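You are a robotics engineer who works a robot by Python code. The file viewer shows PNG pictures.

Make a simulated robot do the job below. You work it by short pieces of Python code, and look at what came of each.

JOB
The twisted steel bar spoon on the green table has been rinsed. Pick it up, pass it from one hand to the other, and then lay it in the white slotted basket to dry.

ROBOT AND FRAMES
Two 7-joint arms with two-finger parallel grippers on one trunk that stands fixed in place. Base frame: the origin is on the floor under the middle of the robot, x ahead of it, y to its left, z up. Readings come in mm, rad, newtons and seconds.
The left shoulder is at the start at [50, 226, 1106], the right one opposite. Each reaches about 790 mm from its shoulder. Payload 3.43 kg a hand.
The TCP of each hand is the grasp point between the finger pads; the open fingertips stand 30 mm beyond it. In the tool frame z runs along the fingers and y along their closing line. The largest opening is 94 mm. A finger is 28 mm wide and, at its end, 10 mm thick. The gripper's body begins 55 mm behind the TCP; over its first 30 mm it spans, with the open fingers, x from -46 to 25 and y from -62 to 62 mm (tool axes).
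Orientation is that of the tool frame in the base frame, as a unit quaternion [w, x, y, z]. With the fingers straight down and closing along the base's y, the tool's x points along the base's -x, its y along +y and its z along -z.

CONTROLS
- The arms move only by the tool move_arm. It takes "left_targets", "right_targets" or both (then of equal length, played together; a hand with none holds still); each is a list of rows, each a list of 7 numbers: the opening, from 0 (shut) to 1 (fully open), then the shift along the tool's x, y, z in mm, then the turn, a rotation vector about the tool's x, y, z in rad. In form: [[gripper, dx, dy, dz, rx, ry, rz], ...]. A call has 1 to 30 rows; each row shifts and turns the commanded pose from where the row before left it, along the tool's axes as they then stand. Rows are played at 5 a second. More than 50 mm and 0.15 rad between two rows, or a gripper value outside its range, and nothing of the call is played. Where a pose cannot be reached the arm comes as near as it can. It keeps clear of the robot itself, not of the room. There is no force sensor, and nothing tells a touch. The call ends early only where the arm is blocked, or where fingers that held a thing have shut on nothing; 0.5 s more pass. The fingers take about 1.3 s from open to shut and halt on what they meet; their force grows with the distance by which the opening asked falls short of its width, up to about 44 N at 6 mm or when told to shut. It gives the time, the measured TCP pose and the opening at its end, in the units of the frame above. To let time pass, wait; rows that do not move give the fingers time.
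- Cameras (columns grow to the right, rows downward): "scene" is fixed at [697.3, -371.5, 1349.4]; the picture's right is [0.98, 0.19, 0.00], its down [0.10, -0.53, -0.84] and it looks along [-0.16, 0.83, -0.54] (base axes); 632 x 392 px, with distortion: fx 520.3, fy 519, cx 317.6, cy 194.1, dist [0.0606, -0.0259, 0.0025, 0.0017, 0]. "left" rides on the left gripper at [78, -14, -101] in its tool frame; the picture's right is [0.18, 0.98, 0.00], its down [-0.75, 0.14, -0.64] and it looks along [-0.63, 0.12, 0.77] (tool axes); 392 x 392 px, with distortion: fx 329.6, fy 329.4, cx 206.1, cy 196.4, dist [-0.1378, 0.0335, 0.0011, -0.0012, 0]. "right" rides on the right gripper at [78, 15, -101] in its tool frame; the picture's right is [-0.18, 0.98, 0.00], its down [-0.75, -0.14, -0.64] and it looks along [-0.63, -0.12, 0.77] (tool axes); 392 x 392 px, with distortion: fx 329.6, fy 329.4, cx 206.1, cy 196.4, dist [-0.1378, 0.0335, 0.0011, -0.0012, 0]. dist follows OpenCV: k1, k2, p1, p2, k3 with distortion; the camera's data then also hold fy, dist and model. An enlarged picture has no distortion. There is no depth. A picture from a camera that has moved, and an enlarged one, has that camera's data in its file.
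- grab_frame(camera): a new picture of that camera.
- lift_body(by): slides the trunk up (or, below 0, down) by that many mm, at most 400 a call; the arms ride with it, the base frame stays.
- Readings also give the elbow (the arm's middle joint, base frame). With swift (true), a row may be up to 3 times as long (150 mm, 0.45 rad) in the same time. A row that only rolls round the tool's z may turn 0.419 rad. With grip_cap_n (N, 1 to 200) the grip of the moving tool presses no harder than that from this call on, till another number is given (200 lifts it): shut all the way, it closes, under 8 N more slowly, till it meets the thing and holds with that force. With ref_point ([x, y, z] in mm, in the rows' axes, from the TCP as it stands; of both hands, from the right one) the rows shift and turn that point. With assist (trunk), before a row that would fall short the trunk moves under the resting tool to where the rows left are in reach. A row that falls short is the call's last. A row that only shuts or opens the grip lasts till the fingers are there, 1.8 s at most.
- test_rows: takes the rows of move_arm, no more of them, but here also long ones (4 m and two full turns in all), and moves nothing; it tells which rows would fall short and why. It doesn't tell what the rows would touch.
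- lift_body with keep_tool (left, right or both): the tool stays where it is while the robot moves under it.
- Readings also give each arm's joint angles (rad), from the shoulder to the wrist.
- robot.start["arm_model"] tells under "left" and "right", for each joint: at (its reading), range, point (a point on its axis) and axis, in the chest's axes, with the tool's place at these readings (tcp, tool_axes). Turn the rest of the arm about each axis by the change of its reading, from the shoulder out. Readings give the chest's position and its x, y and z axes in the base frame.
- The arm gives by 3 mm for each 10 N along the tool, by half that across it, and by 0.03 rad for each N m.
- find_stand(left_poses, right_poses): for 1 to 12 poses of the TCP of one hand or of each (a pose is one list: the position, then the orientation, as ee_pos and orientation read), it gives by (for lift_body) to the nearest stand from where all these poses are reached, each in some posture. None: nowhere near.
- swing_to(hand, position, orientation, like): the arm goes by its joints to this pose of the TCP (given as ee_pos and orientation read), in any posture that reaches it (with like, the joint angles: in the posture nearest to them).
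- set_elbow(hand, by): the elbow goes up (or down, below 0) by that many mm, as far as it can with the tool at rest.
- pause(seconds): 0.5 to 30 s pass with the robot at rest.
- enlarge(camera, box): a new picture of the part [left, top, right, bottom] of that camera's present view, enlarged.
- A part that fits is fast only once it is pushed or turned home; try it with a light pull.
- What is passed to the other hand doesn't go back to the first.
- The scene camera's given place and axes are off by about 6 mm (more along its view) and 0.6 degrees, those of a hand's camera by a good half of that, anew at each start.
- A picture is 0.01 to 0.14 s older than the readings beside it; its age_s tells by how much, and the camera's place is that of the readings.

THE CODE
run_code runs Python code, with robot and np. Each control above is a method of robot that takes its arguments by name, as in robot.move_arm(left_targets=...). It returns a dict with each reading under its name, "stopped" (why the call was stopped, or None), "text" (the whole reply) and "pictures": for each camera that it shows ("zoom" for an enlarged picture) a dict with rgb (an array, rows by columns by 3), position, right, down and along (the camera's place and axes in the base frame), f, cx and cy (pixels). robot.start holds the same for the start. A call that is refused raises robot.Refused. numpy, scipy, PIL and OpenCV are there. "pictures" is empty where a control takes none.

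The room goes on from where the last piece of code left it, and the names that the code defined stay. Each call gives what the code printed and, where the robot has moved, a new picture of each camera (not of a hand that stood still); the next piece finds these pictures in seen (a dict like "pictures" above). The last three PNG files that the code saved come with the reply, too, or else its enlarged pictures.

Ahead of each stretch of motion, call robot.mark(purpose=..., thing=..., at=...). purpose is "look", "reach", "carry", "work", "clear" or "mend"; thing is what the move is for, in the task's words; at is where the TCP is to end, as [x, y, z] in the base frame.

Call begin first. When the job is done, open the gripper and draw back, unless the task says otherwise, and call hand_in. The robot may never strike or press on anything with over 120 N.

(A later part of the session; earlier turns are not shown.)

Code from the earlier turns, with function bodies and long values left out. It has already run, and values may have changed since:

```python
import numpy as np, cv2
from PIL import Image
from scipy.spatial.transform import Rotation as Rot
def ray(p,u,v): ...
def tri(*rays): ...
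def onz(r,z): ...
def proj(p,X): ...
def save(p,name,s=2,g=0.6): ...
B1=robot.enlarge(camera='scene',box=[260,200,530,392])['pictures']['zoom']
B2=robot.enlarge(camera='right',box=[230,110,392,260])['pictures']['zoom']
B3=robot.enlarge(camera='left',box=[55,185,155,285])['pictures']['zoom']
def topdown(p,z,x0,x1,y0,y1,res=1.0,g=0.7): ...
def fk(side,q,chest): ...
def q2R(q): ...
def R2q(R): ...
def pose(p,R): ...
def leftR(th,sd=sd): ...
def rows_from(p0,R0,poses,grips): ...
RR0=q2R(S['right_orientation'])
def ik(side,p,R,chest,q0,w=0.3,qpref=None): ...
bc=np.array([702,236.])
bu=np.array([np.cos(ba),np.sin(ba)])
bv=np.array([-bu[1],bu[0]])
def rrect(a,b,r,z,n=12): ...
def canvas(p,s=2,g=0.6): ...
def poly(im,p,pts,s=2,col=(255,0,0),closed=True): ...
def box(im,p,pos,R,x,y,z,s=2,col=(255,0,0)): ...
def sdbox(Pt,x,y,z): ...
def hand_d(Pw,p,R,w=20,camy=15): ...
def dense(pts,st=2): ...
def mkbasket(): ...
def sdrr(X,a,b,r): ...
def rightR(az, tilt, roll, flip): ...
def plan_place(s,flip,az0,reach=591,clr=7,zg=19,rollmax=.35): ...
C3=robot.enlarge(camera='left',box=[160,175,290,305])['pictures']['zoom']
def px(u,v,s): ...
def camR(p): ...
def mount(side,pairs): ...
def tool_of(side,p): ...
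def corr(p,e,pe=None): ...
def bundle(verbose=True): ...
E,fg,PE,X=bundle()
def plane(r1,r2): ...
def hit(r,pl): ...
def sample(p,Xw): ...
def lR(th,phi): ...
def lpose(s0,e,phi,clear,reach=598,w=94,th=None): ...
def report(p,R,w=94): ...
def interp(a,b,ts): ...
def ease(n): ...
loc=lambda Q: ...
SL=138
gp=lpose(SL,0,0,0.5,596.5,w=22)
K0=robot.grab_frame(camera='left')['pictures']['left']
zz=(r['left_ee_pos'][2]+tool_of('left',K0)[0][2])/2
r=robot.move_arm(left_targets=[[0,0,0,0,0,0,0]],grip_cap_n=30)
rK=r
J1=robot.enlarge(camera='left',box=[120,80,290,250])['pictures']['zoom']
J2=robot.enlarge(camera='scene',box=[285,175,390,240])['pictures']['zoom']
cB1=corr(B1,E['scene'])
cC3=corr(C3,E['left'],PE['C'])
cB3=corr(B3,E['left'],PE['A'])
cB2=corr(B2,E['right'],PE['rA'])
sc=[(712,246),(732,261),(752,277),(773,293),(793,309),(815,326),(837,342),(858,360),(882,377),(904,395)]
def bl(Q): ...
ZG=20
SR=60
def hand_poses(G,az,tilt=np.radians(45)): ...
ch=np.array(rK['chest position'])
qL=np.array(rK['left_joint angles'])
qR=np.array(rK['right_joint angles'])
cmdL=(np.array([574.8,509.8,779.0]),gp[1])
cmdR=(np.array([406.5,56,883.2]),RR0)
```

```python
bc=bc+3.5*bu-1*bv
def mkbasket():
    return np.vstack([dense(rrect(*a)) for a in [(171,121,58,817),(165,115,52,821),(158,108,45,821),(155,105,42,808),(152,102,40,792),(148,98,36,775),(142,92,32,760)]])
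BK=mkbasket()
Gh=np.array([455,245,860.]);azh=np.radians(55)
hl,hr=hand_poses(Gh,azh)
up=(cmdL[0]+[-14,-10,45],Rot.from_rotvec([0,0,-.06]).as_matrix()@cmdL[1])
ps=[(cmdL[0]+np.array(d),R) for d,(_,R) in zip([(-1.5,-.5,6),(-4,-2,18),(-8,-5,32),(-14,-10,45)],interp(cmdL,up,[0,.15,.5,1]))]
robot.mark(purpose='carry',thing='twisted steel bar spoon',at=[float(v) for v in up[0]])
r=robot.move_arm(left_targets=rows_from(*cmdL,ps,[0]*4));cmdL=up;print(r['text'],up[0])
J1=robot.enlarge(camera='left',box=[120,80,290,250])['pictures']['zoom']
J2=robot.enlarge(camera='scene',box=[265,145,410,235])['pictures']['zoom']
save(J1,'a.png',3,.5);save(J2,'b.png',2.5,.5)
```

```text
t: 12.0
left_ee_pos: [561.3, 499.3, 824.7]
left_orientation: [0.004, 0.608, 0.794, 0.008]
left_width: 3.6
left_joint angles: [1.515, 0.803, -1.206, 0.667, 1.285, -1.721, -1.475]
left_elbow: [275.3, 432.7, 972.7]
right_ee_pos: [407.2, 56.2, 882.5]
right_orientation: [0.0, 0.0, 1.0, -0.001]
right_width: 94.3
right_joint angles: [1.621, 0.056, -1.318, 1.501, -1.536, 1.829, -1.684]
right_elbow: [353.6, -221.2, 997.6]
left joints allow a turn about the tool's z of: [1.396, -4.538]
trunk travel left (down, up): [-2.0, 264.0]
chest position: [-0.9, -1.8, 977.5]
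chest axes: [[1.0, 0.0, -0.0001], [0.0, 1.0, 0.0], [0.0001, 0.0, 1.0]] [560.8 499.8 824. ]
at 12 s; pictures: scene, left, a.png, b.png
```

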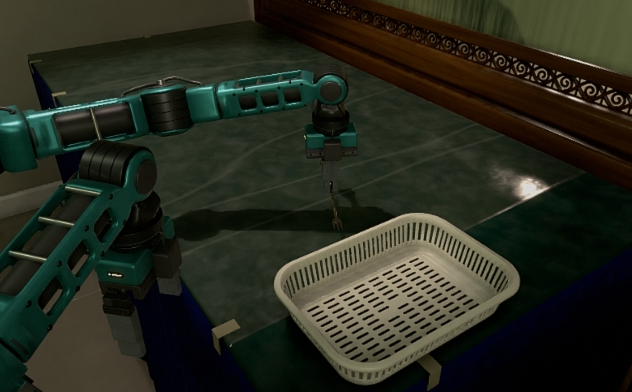

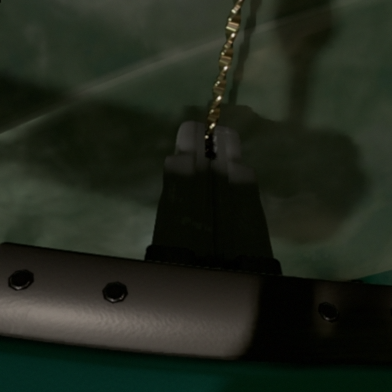

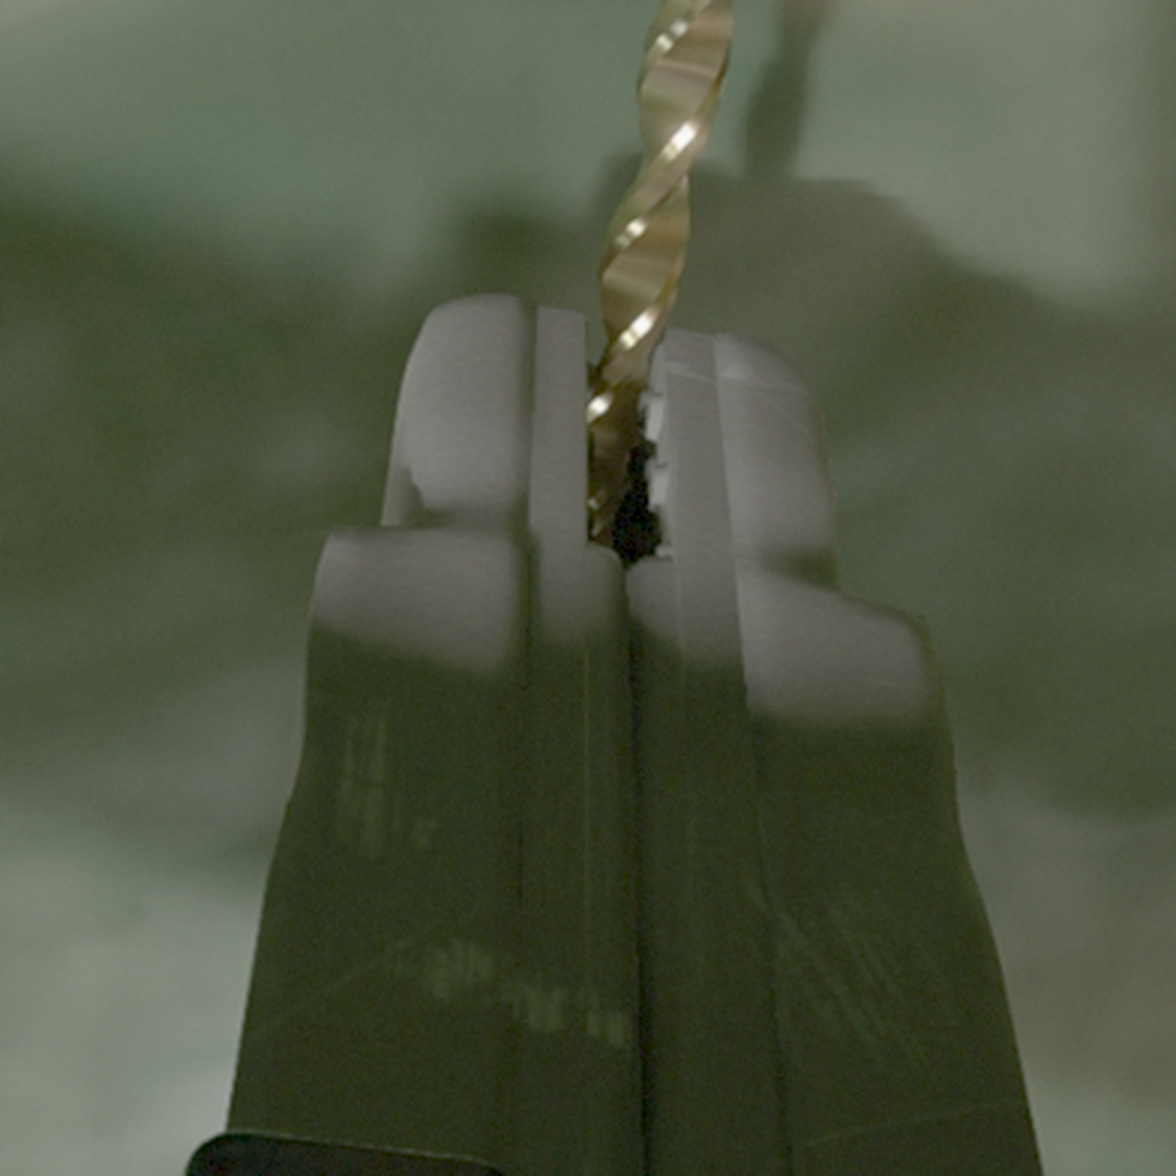

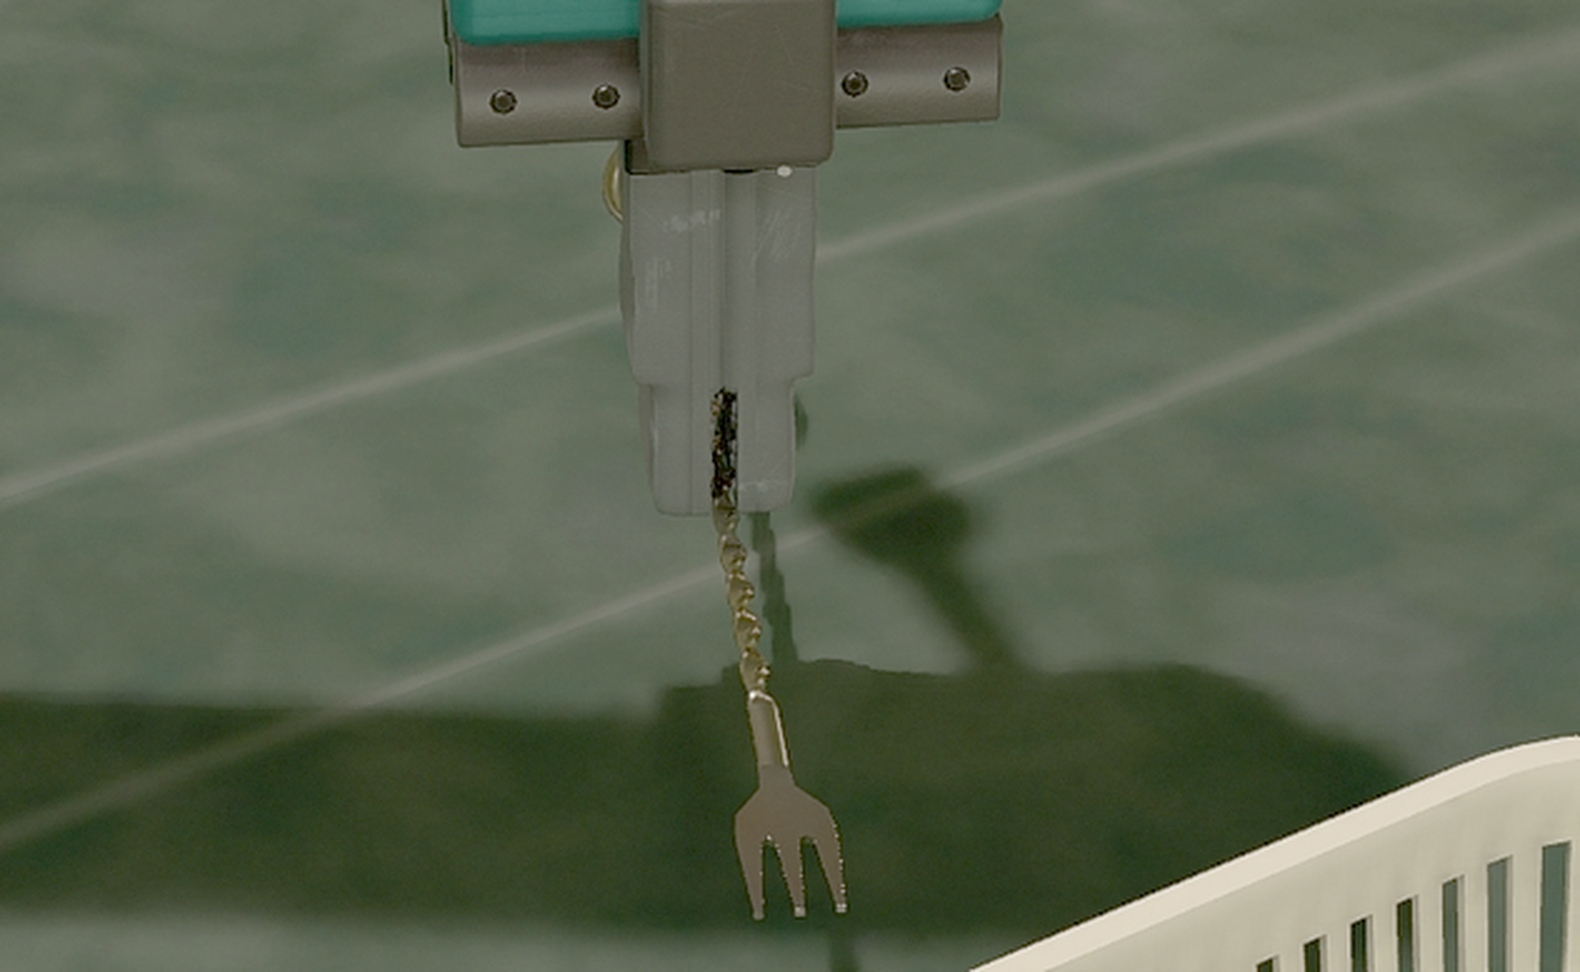

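```python
ZG=24;SR=62
print(plan_place(SR,0,.78,reach=595,zg=ZG))
hl,hr=hand_poses(Gh,azh,np.radians(44))
pre=(hr[0]+np.array([-35*np.cos(azh),-35*np.sin(azh),42]),hr[1])
n=12;ts=ease(n)
psL=interp(cmdL,hl,ts);psR=interp(cmdR,pre,ts)
psL=[(p+[0,0,18*np.sin(np.pi*t)*(1-t)*1.5],R) for (p,R),t in zip(psL,ts)]
for (p,R),(p2,R2) in zip(psL,psR):
    sp=np.array([p+R@[x,0,28] for x in np.arange(-138,130,4)])
    print(p.round(),p2.round(),np.linalg.norm(sp[:,None]-BK[None],axis=2).min().round(),hand_d(BK,p,R,4,-15).min().round(),hand_d(BK,p2,R2,60).min().round(),hand_d(sp,p2,R2,30).min().round())
rl=rows_from(*cmdL,psL,[0]*n);rr=rows_from(*cmdR,psR,np.linspace(1,.32,n+1)[1:])
print(np.linalg.norm(np.array(rl)[:,4:],axis=1).max(),np.linalg.norm(np.array(rr)[:,4:],axis=1).max())
t=robot.test_rows(left_targets=rl,right_targets=rr);print(t['text'])
if t['text'].startswith('every'):
    robot.mark(purpose='carry',thing='twisted steel bar spoon',at=[float(v) for v in hl[0]])
    r=robot.move_arm(left_targets=rl,right_targets=rr);cmdL=hl;cmdR=pre;rM=r;print(r['text'],hl[0],pre[0])
    M1=robot.enlarge(camera='right',box=[90,0,330,240])['pictures']['zoom']
    M2=robot.enlarge(camera='scene',box=[160,140,360,265])['pictures']['zoom']
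    M3=robot.enlarge(camera='left',box=[120,80,290,250])['pictures']['zoom']
    save(M1,'a.png',3,.45);save(M2,'b.png',2.5,.5)
```

```text
(array([632.947, 207.933, 771.379]), array([37.782, 38.253, -0.016]), array([34.5, 14.5, -0. , 53. , 22.3, 12.6, 10. , -0. ,  0. ,  7.8, -0. ]))
[558. 490. 831.] [407.  64. 885.] 47.0 133.0 136.0 316.0
[553. 477. 840.] [409.  74. 888.] 43.0 131.0 131.0 287.0
[548. 461. 850.] [410.  86. 891.] 42.0 126.0 128.0 253.0
[542. 443. 858.] [412.  99. 894.] 42.0 119.0 125.0 215.0
[536. 423. 865.] [414. 114. 897.] 44.0 112.0 122.0 175.0
[530. 404. 870.] [416. 129. 901.] 47.0 105.0 115.0 137.0
[523. 384. 873.] [418. 145. 905.] 54.0 96.0 106.0 102.0
[517. 364. 875.] [420. 159. 909.] 64.0 89.0 99.0 74.0
[511. 346. 878.] [422. 173. 912.] 73.0 82.0 97.0 54.0
[506. 330. 881.] [423. 185. 915.] 78.0 77.0 95.0 36.0
[502. 317. 885.] [424. 195. 917.] 80.0 74.0 93.0 29.0
[499. 307. 888.] [425. 203. 919.] 81.0 72.0 92.0 28.0
0.09064115764370115 0.12543369360670256
every row is in reach
t: 14.9
left_ee_pos: [496.6, 308.8, 887.4]
left_orientation: [-0.001, 0.888, 0.46, 0.0]
left_width: 3.6
left_joint angles: [1.634, 0.895, -1.316, 1.491, 1.585, -1.878, -1.583]
left_elbow: [253.7, 448.3, 989.4]
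right_ee_pos: [424.5, 203.9, 920.5]
right_orientation: [0.334, -0.428, 0.822, 0.173]
right_width: 30.7
right_joint angles: [1.693, -0.035, -1.408, 1.59, -1.955, 1.136, -2.379]
right_elbow: [348.5, -196.5, 1012.4]
left joints allow a turn about the tool's z of: [1.396, -4.538]
right joints allow a turn about the tool's z of: [4.189, -0.698]
trunk travel left (down, up): [-2.0, 264.0]
chest position: [0.7, -1.5, 969.7]
chest axes: [[1.0, 0.0, -0.0001], [0.0, 1.0, 0.0], [0.0001, 0.0, 1.0]] [498.592 307.256 888.   ] [425.362 202.673 919.264]
at 15 s; pictures: scene, right, left, a.png, b.png
```

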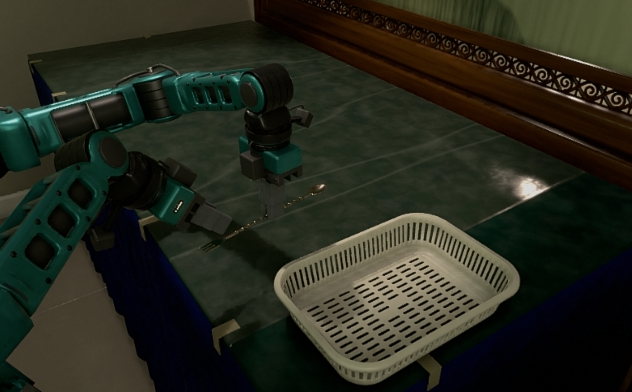

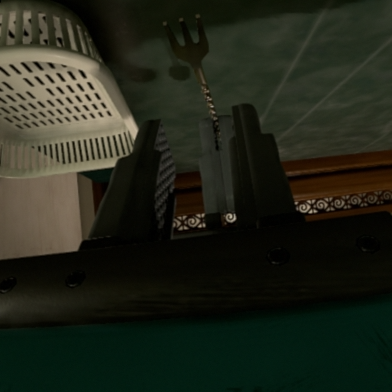

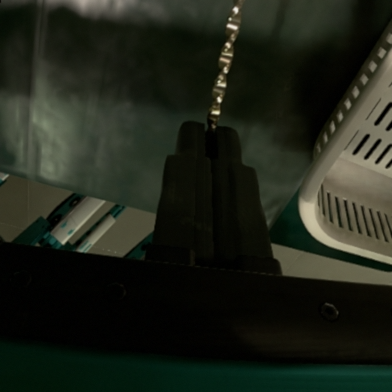

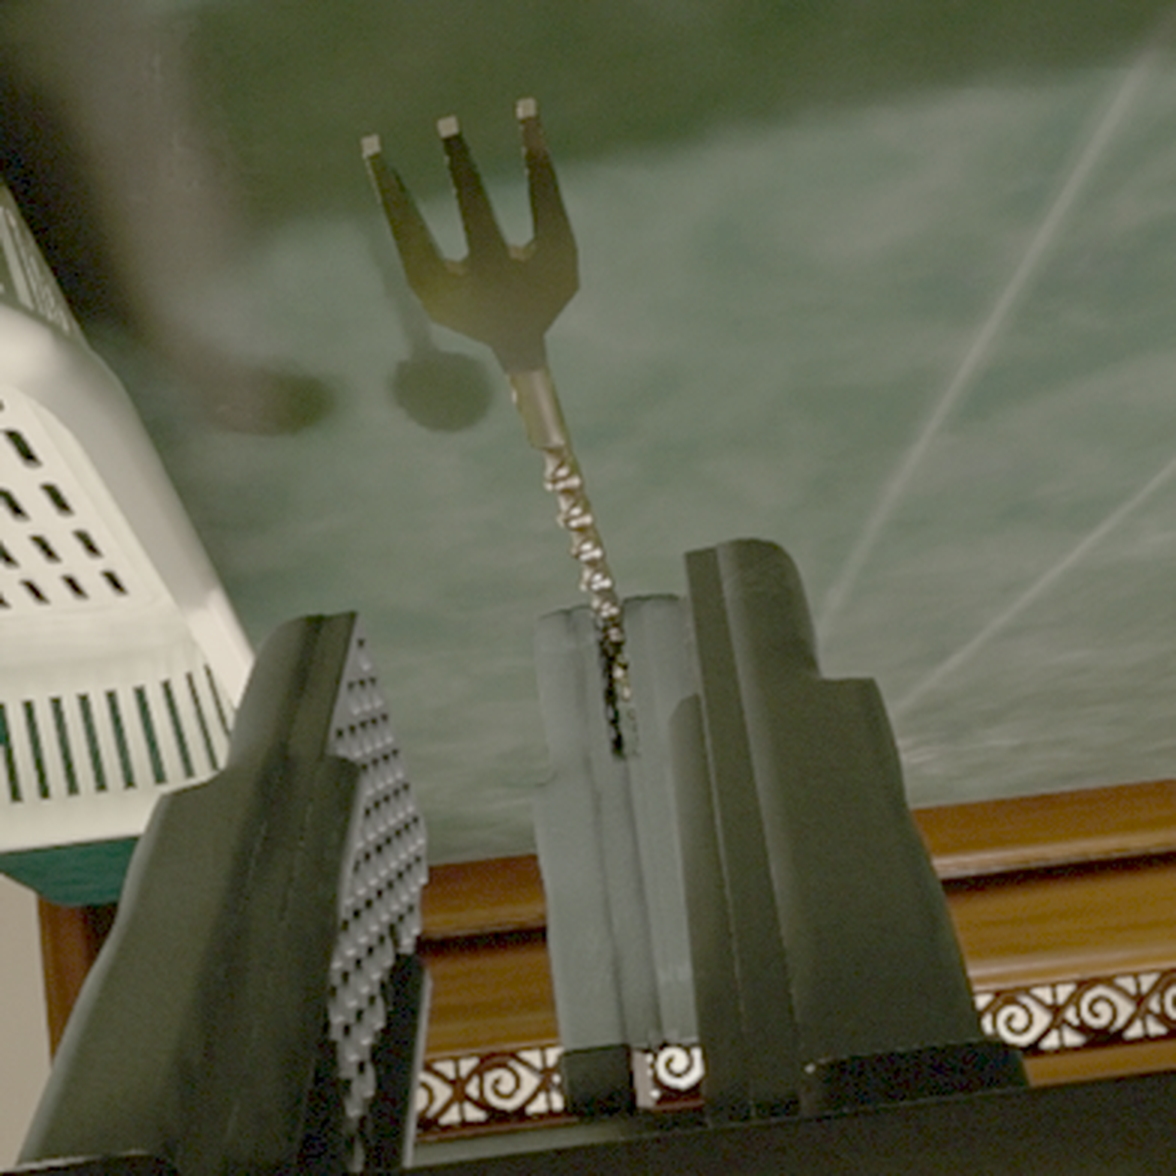

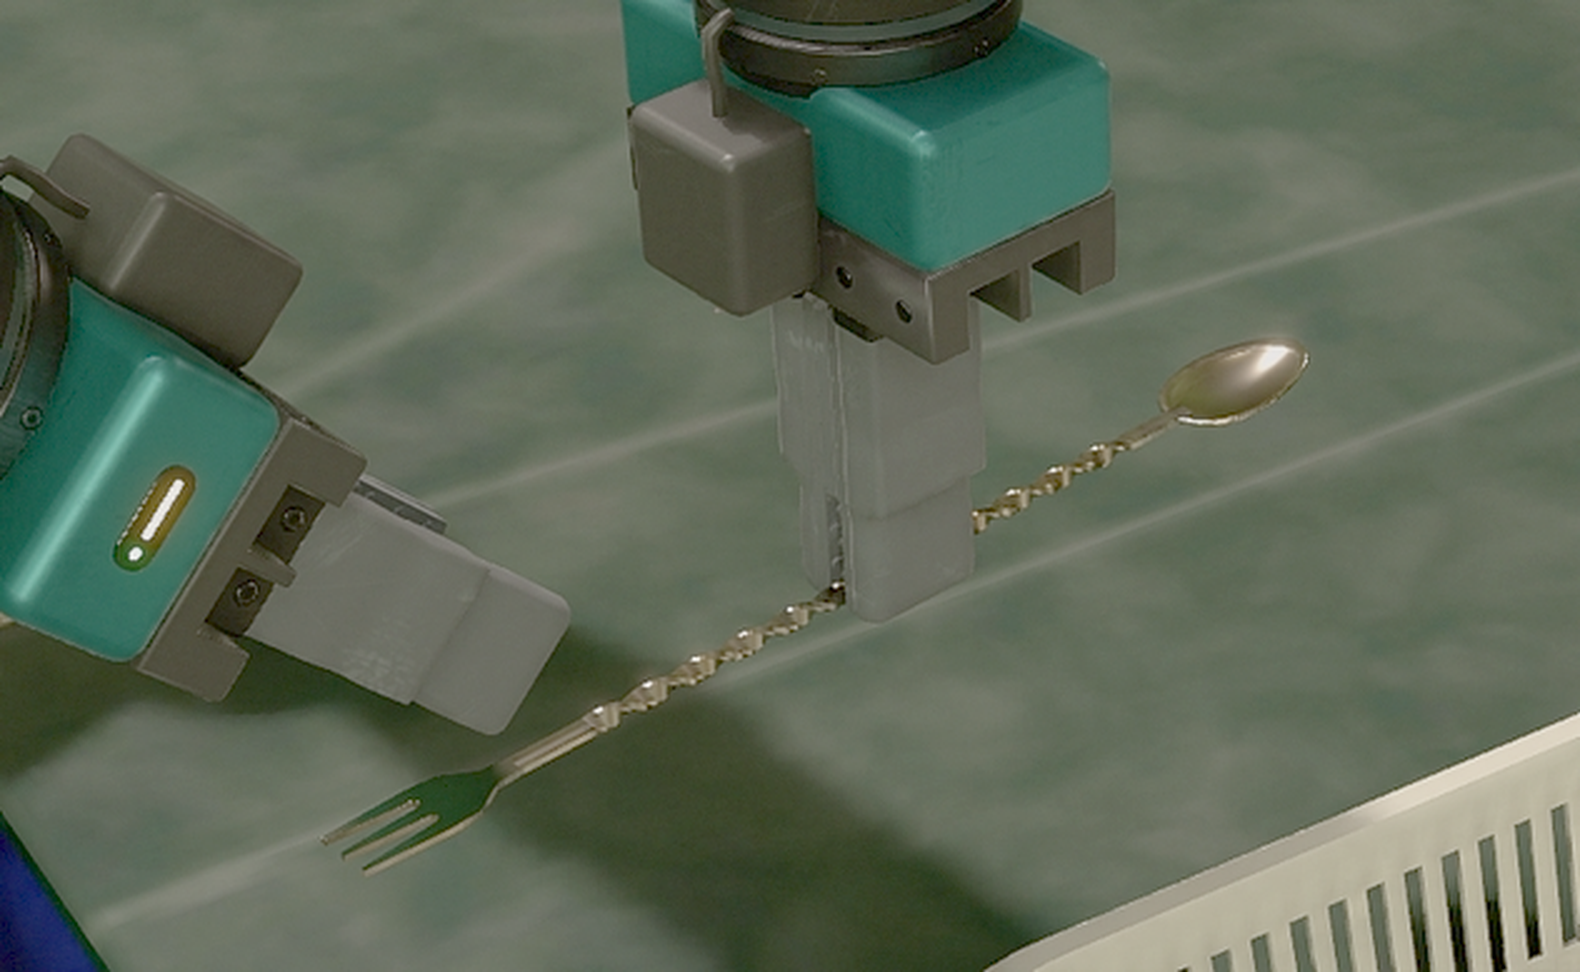

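```python
cM1=corr(M1,E['right']);cM2=corr(M2,E['scene'])
pRa,RRa=tool_of('right',M1);pLa,RLa=tool_of('left',M3)
pts={}
for k,a_,b_ in [('tip',(448,127),(344,857)),('t+',(526,108),(323,841)),('t-',(371,145),(366,874)),('neck',(530,370),(497,768)),('infing',(609,618),(836,594))]:
    Q,e_=tri(ray(cM1,*px(*a_,3)),ray(cM2,*px(*b_,2.5)));pts[k]=Q
    print(k,Q,np.round(e_,2),'left frame',RLa.T@(Q-pLa),'right frame',RRa.T@(Q-pRa))
plL=(RLa[:,1],RLa[:,1]@pLa)
for k,b_ in [('tip',(344,857)),('tw',(603,716)),('tw2',(1100,457)),('bowltip',(1303,345))]:
    print(k,RLa.T@(hit(ray(cM2,*px(*b_,2.5)),plL)-pLa))
print(pRa,pLa,Rot.from_matrix(RRa@cmdR[1].T).as_rotvec(),Rot.from_matrix(RLa@cmdL[1].T).as_rotvec())
N1=robot.enlarge(camera='scene',box=[70,165,230,265])['pictures']['zoom'];cN1=corr(N1,E['scene'])
N2=robot.enlarge(camera='scene',box=[225,95,345,170])['pictures']['zoom'];cN2=corr(N2,E['scene'])
for pic,hp,nm in((cN1,M1,'a.png'),(cN2,M3,'b.png')):
    im=canvas(pic,2.5,.45);box(im,pic,hp['position'],camR(hp),(-15,15),(-15,15),(-25,0),2.5);Image.fromarray(im).save(nm)
```

```text
tip [417.148 195.382 858.653] [0.94 0.94] left frame [-138.038   -0.633   30.307] right frame [51.232  2.076 36.057]
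t+ [411.462 199.053 858.731] [1.04 1.04] left frame [-138.3     -7.396   30.238] right frame [51.357  8.838 35.79 ]
t- [422.958 191.776 858.378] [0.81 0.81] left frame [-137.652    6.194   30.573] right frame [51.157 -4.749 36.551]
neck [437.853 225.688 860.873] [0.37 0.37] left frame [-101.337   -1.097   28.095] right frame [23.397  2.6   60.077]
infing [487.928 296.256 859.938] [0.81 0.81] left frame [-14.809  -0.642  29.046] right frame [-37.923   2.319 121.135]
tip [-138.01     0.      28.762]
tw [-76.065   0.     27.502]
tw2 [60.212  0.    27.751]
bowltip [123.909   0.     26.175]
[425.292 203.748 920.239] [496.989 307.982 888.986] [ 0.001 -0.006 -0.003] [ 0.001  0.001 -0.001]
at 15 s; pictures: a.png, b.png
```

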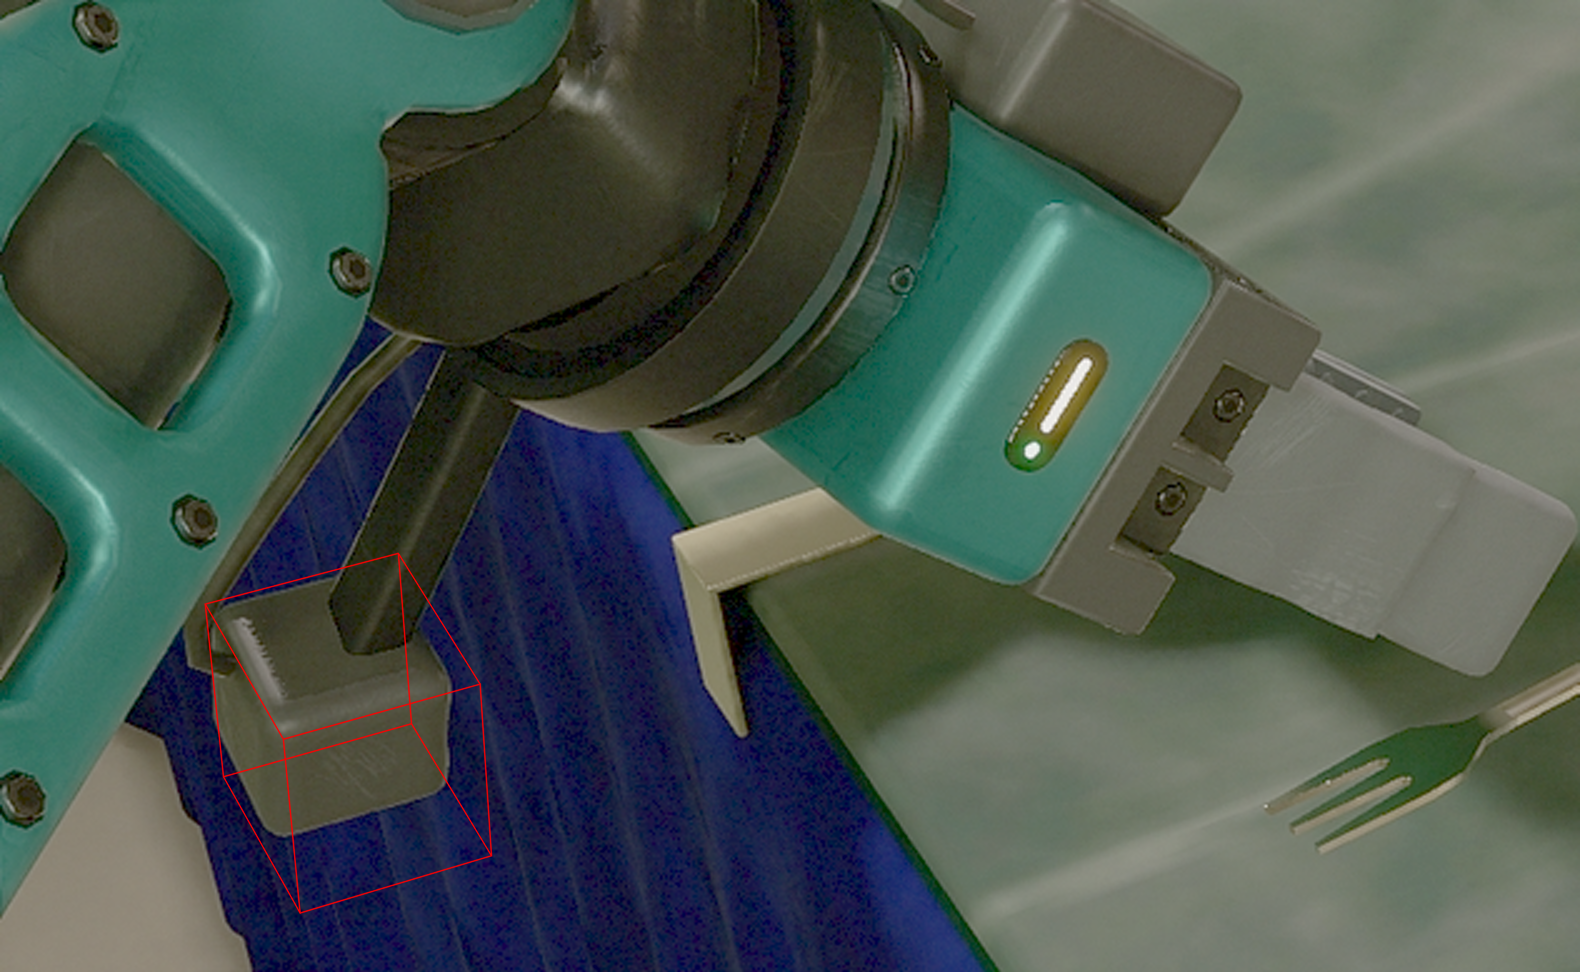

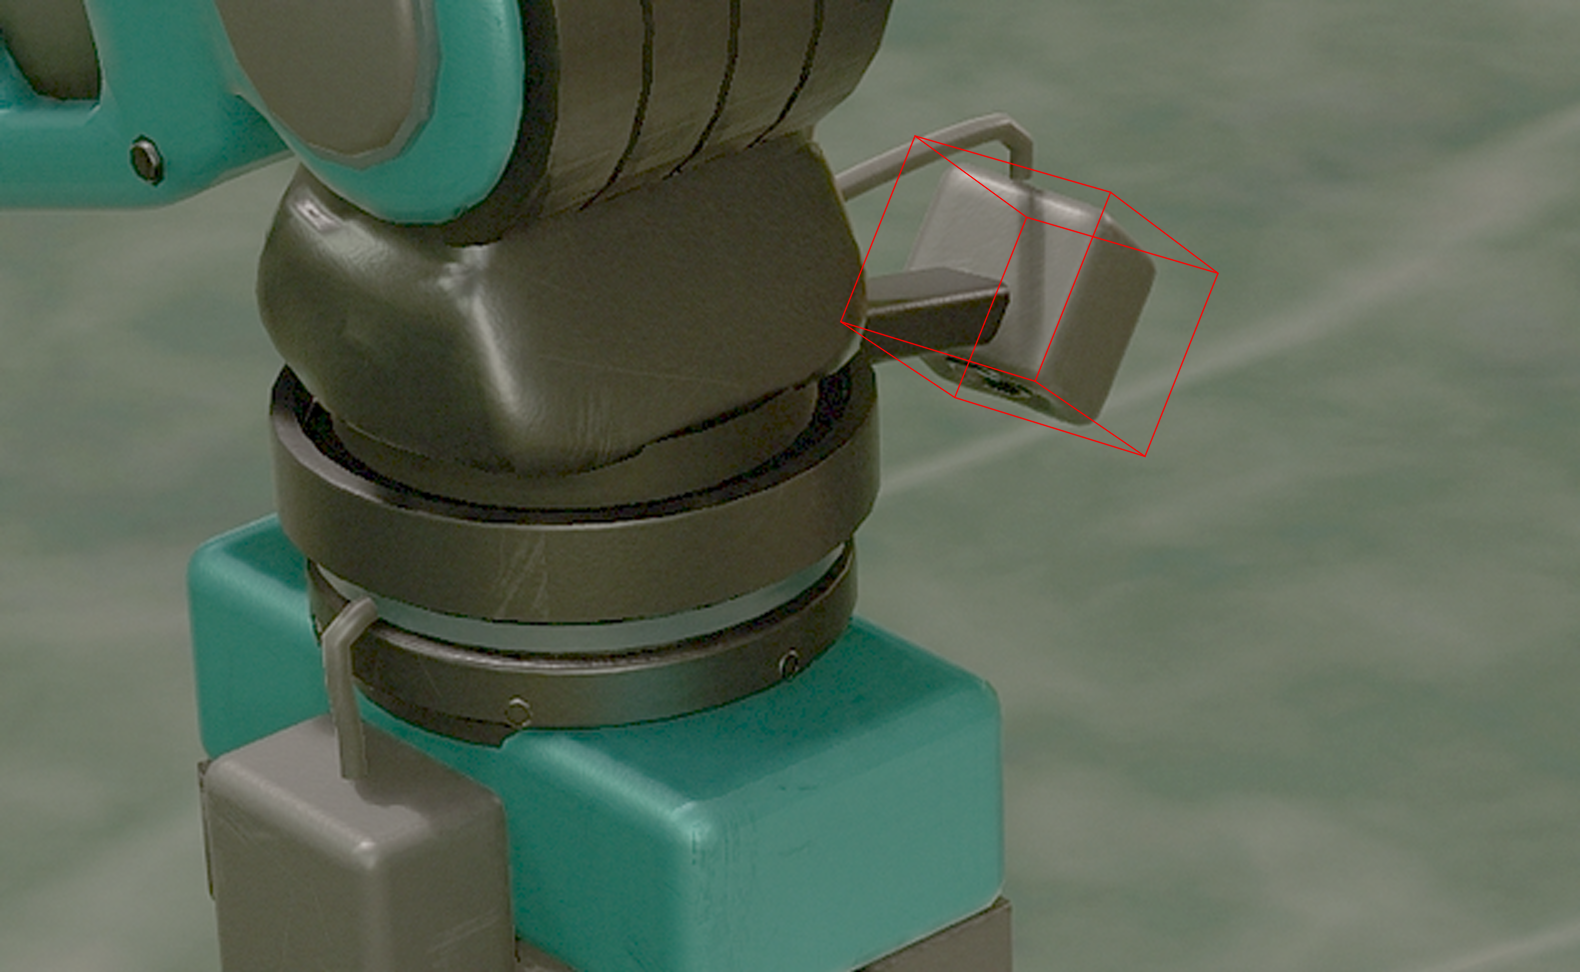

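```python
tgt=(cmdR[0]+RRa@np.array([5.9,2.3,53.6]),cmdR[1])
ps=interp(cmdR,tgt,ease(5));rr=rows_from(*cmdR,ps,[.32,.28,.24,.2,.16])
t=robot.test_rows(right_targets=rr);print(t['text'])
if t['text'].startswith('every'):
    robot.mark(purpose='reach',thing='twisted steel bar spoon',at=[float(v) for v in tgt[0]])
    r=robot.move_arm(right_targets=rr);cmdR=tgt;rN=r;print(r['text'],tgt[0])
    M1=robot.enlarge(camera='right',box=[90,10,310,230])['pictures']['zoom']
    M2=robot.enlarge(camera='scene',box=[160,145,360,270])['pictures']['zoom']
    save(M1,'a.png',3,.45);save(M2,'b.png',2.5,.5)
```

```text
every row is in reach
t: 17.0
left_ee_pos: [495.9, 308.1, 885.0]
left_orientation: [-0.001, 0.887, 0.461, 0.001]
left_width: 3.6
left_joint angles: [1.628, 0.897, -1.316, 1.494, 1.583, -1.873, -1.58]
left_elbow: [251.2, 452.9, 986.0]
right_ee_pos: [443.3, 233.2, 877.4]
right_orientation: [0.334, -0.426, 0.823, 0.173]
right_width: 15.3
right_joint angles: [1.621, -0.122, -1.482, 1.449, -2.016, 1.045, -2.41]
right_elbow: [349.3, -168.3, 986.7]
right joints allow a turn about the tool's z of: [3.665, -0.698]
trunk travel left (down, up): [2.0, 269.0]
chest position: [0.7, -1.5, 969.7]
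chest axes: [[1.0, 0.0, 0.0], [0.0, 1.0, 0.0], [0.0, 0.0, 1.0]] [442.729 231.027 876.749]
at 17 s; pictures: scene, right, a.png, b.png
```

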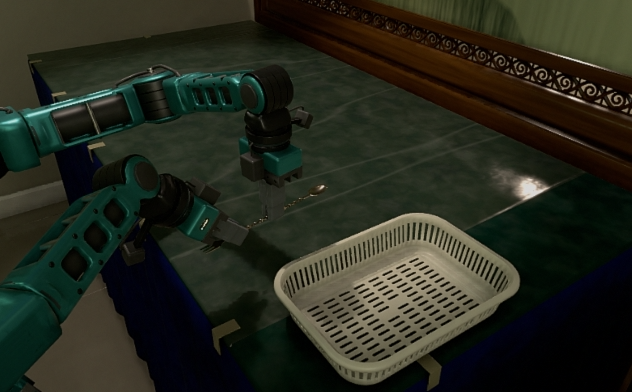

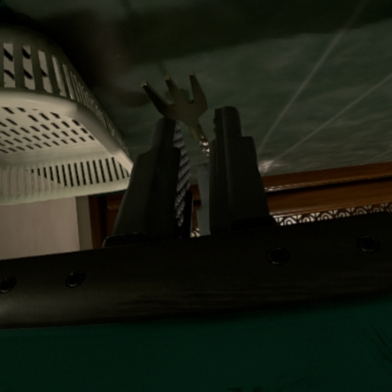

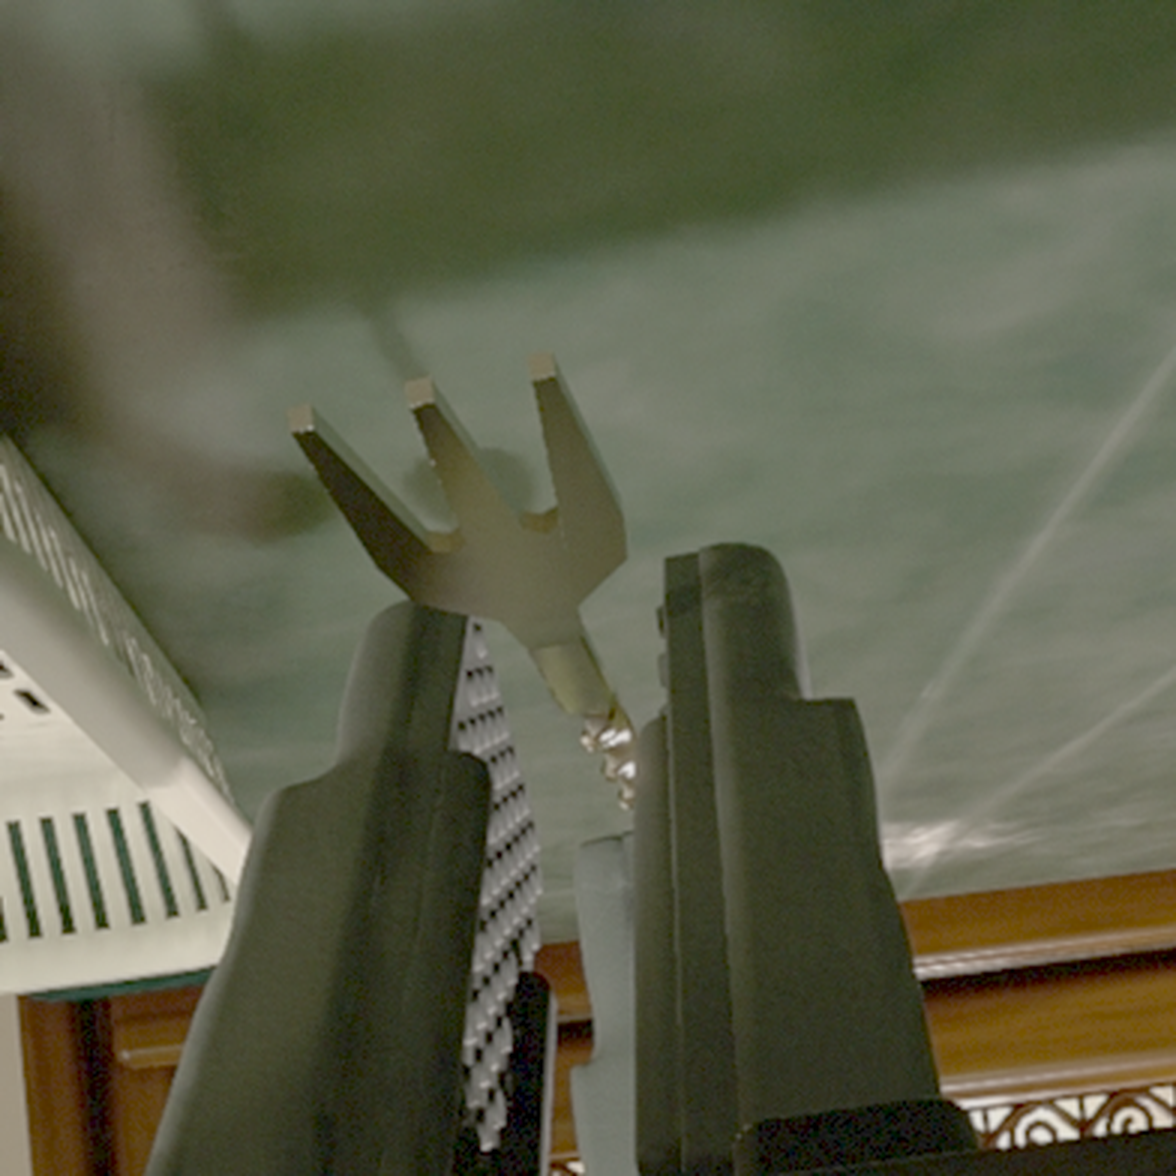

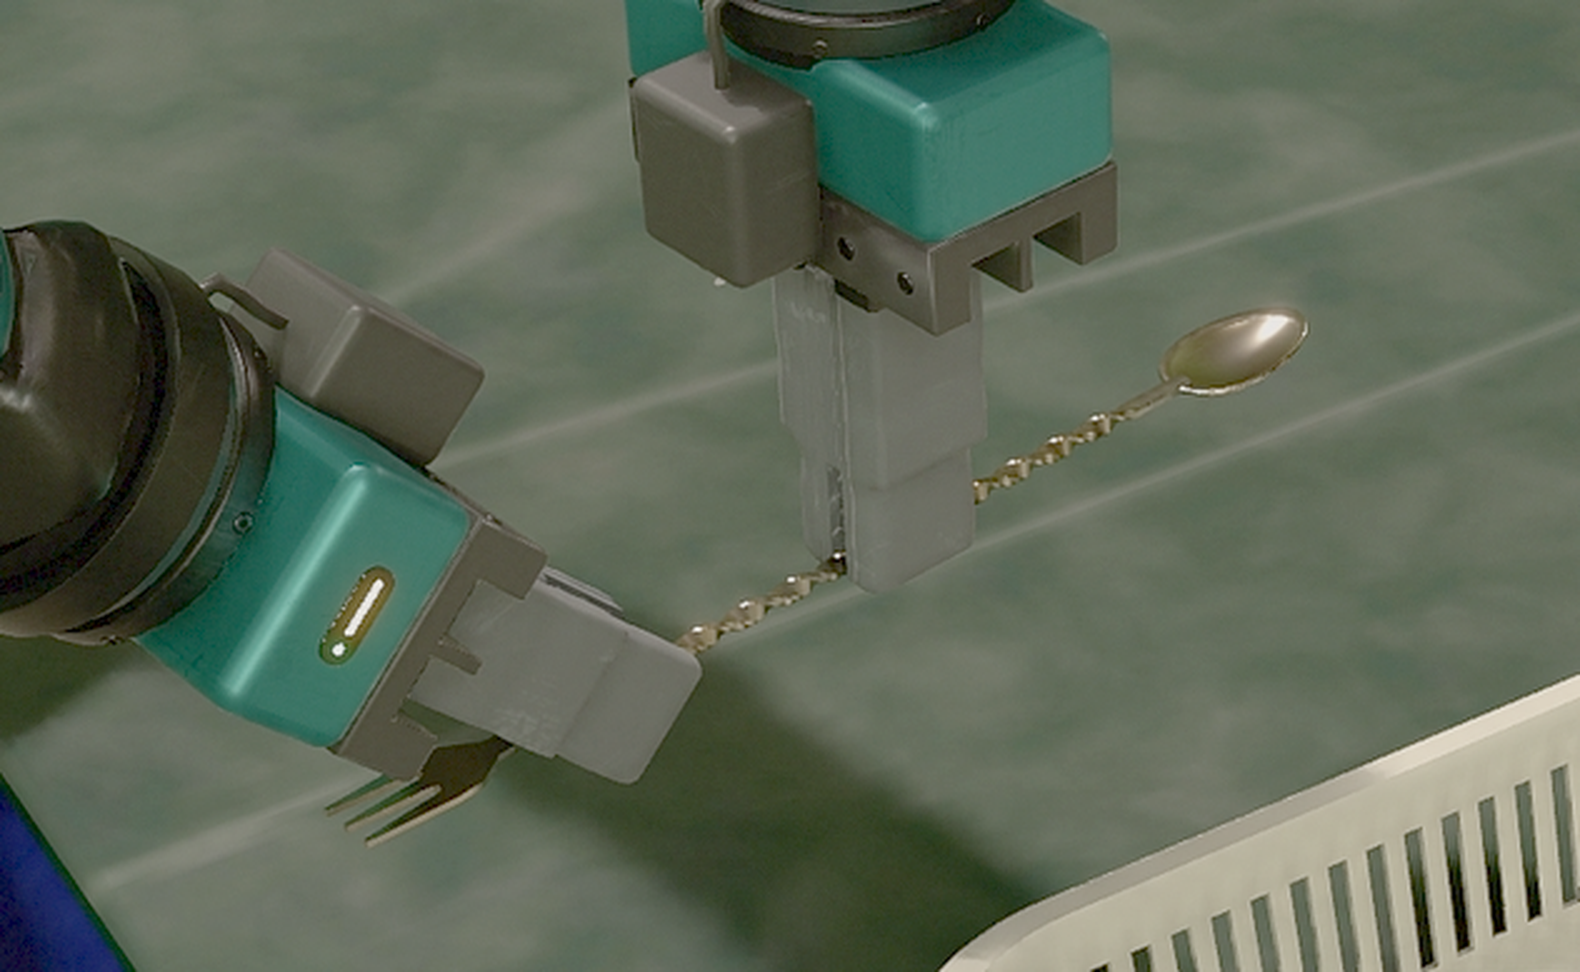

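```python
cM1=corr(M1,E['right']);cM2=corr(M2,E['scene'])
pRa,RRa=tool_of('right',M1)
for k,a_,b_ in [('tip',(420,392),(347,827)),('t+',(542,367),(327,811)),('t-',(302,419),(369,845))]:
    Q,e_=tri(ray(cM1,*px(*a_,3)),ray(cM2,*px(*b_,2.5)));pts[k]=Q
    print(k,Q,np.round(e_,2),'right frame',RRa.T@(Q-pRa))
f_=np.array([np.cos(azh),np.sin(azh),0])
for s_,uv in [(38,(557,647)),(57,(586,713))]:
    Q=hit(ray(cM1,*px(*uv,3)),(f_,f_@pts['tip']+s_));print(s_,RRa.T@(Q-pRa))
plR=(RRa[:,1],RRa[:,1]@pRa)
for uv in [(347,827),(700,637),(838,564)]: print(RRa.T@(hit(ray(cM2,*px(*uv,2.5)),plR)-pRa))
for uv in [(469,616),(665,557)]: print('finger corner',RRa.T@(hit(ray(cM1,*px(*uv,3)),(RRa[:,2],RRa[:,2]@pRa+30))-pRa))
```

```text
tip [417.636 195.364 856.566] [0.89 0.89] right frame [ 45.87    0.275 -15.409]
t+ [412.046 199.335 856.478] [0.94 0.94] right frame [ 45.901   7.131 -15.352]
t- [423.518 191.585 856.399] [0.61 0.61] right frame [ 45.783  -6.71  -15.056]
38 [17.44   0.496  9.858]
57 [ 3.854 -0.204 23.146]
[ 44.933   0.    -16.253]
[-17.591   0.     42.533]
[-44.015  -0.     67.811]
finger corner [11.601 -9.457 30.   ]
finger corner [13.927  8.737 30.   ]
at 17 s; pictures: none, as the robot has not moved
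```

```python
dv=np.array([1.0,0.1,1.5]);cmdR=(cmdR[0]+cmdR[1]@dv,cmdR[1])
robot.mark(purpose='reach',thing='twisted steel bar spoon',at=[float(v) for v in cmdR[0]])
r=robot.move_arm(right_targets=[[.16,*map(float,dv),0,0,0],[0,0,0,0,0,0,0]],grip_cap_n=40);print(r['text'])
M1=robot.enlarge(camera='right',box=[90,10,310,230])['pictures']['zoom']
M2=robot.enlarge(camera='scene',box=[160,145,360,270])['pictures']['zoom']
save(M1,'a.png',3,.45);save(M2,'b.png',2.5,.5)
```

```text
t: 17.9
left_ee_pos: [496.0, 308.1, 884.9]
left_orientation: [-0.001, 0.887, 0.461, 0.001]
left_width: 3.6
left_joint angles: [1.628, 0.897, -1.316, 1.494, 1.581, -1.873, -1.581]
left_elbow: [251.2, 452.9, 986.0]
right_ee_pos: [443.5, 232.5, 876.4]
right_orientation: [0.333, -0.428, 0.823, 0.172]
right_width: 3.2
right_joint angles: [1.62, -0.124, -1.485, 1.449, -2.018, 1.044, -2.41]
right_elbow: [346.8, -169.5, 988.0]
right joints allow a turn about the tool's z of: [3.665, -0.698]
trunk travel left (down, up): [2.0, 269.0]
chest position: [0.7, -1.5, 969.7]
chest axes: [[1.0, 0.0, 0.0], [0.0, 1.0, 0.0], [0.0, 0.0, 1.0]]
at 18 s; pictures: scene, right, a.png, b.png
```

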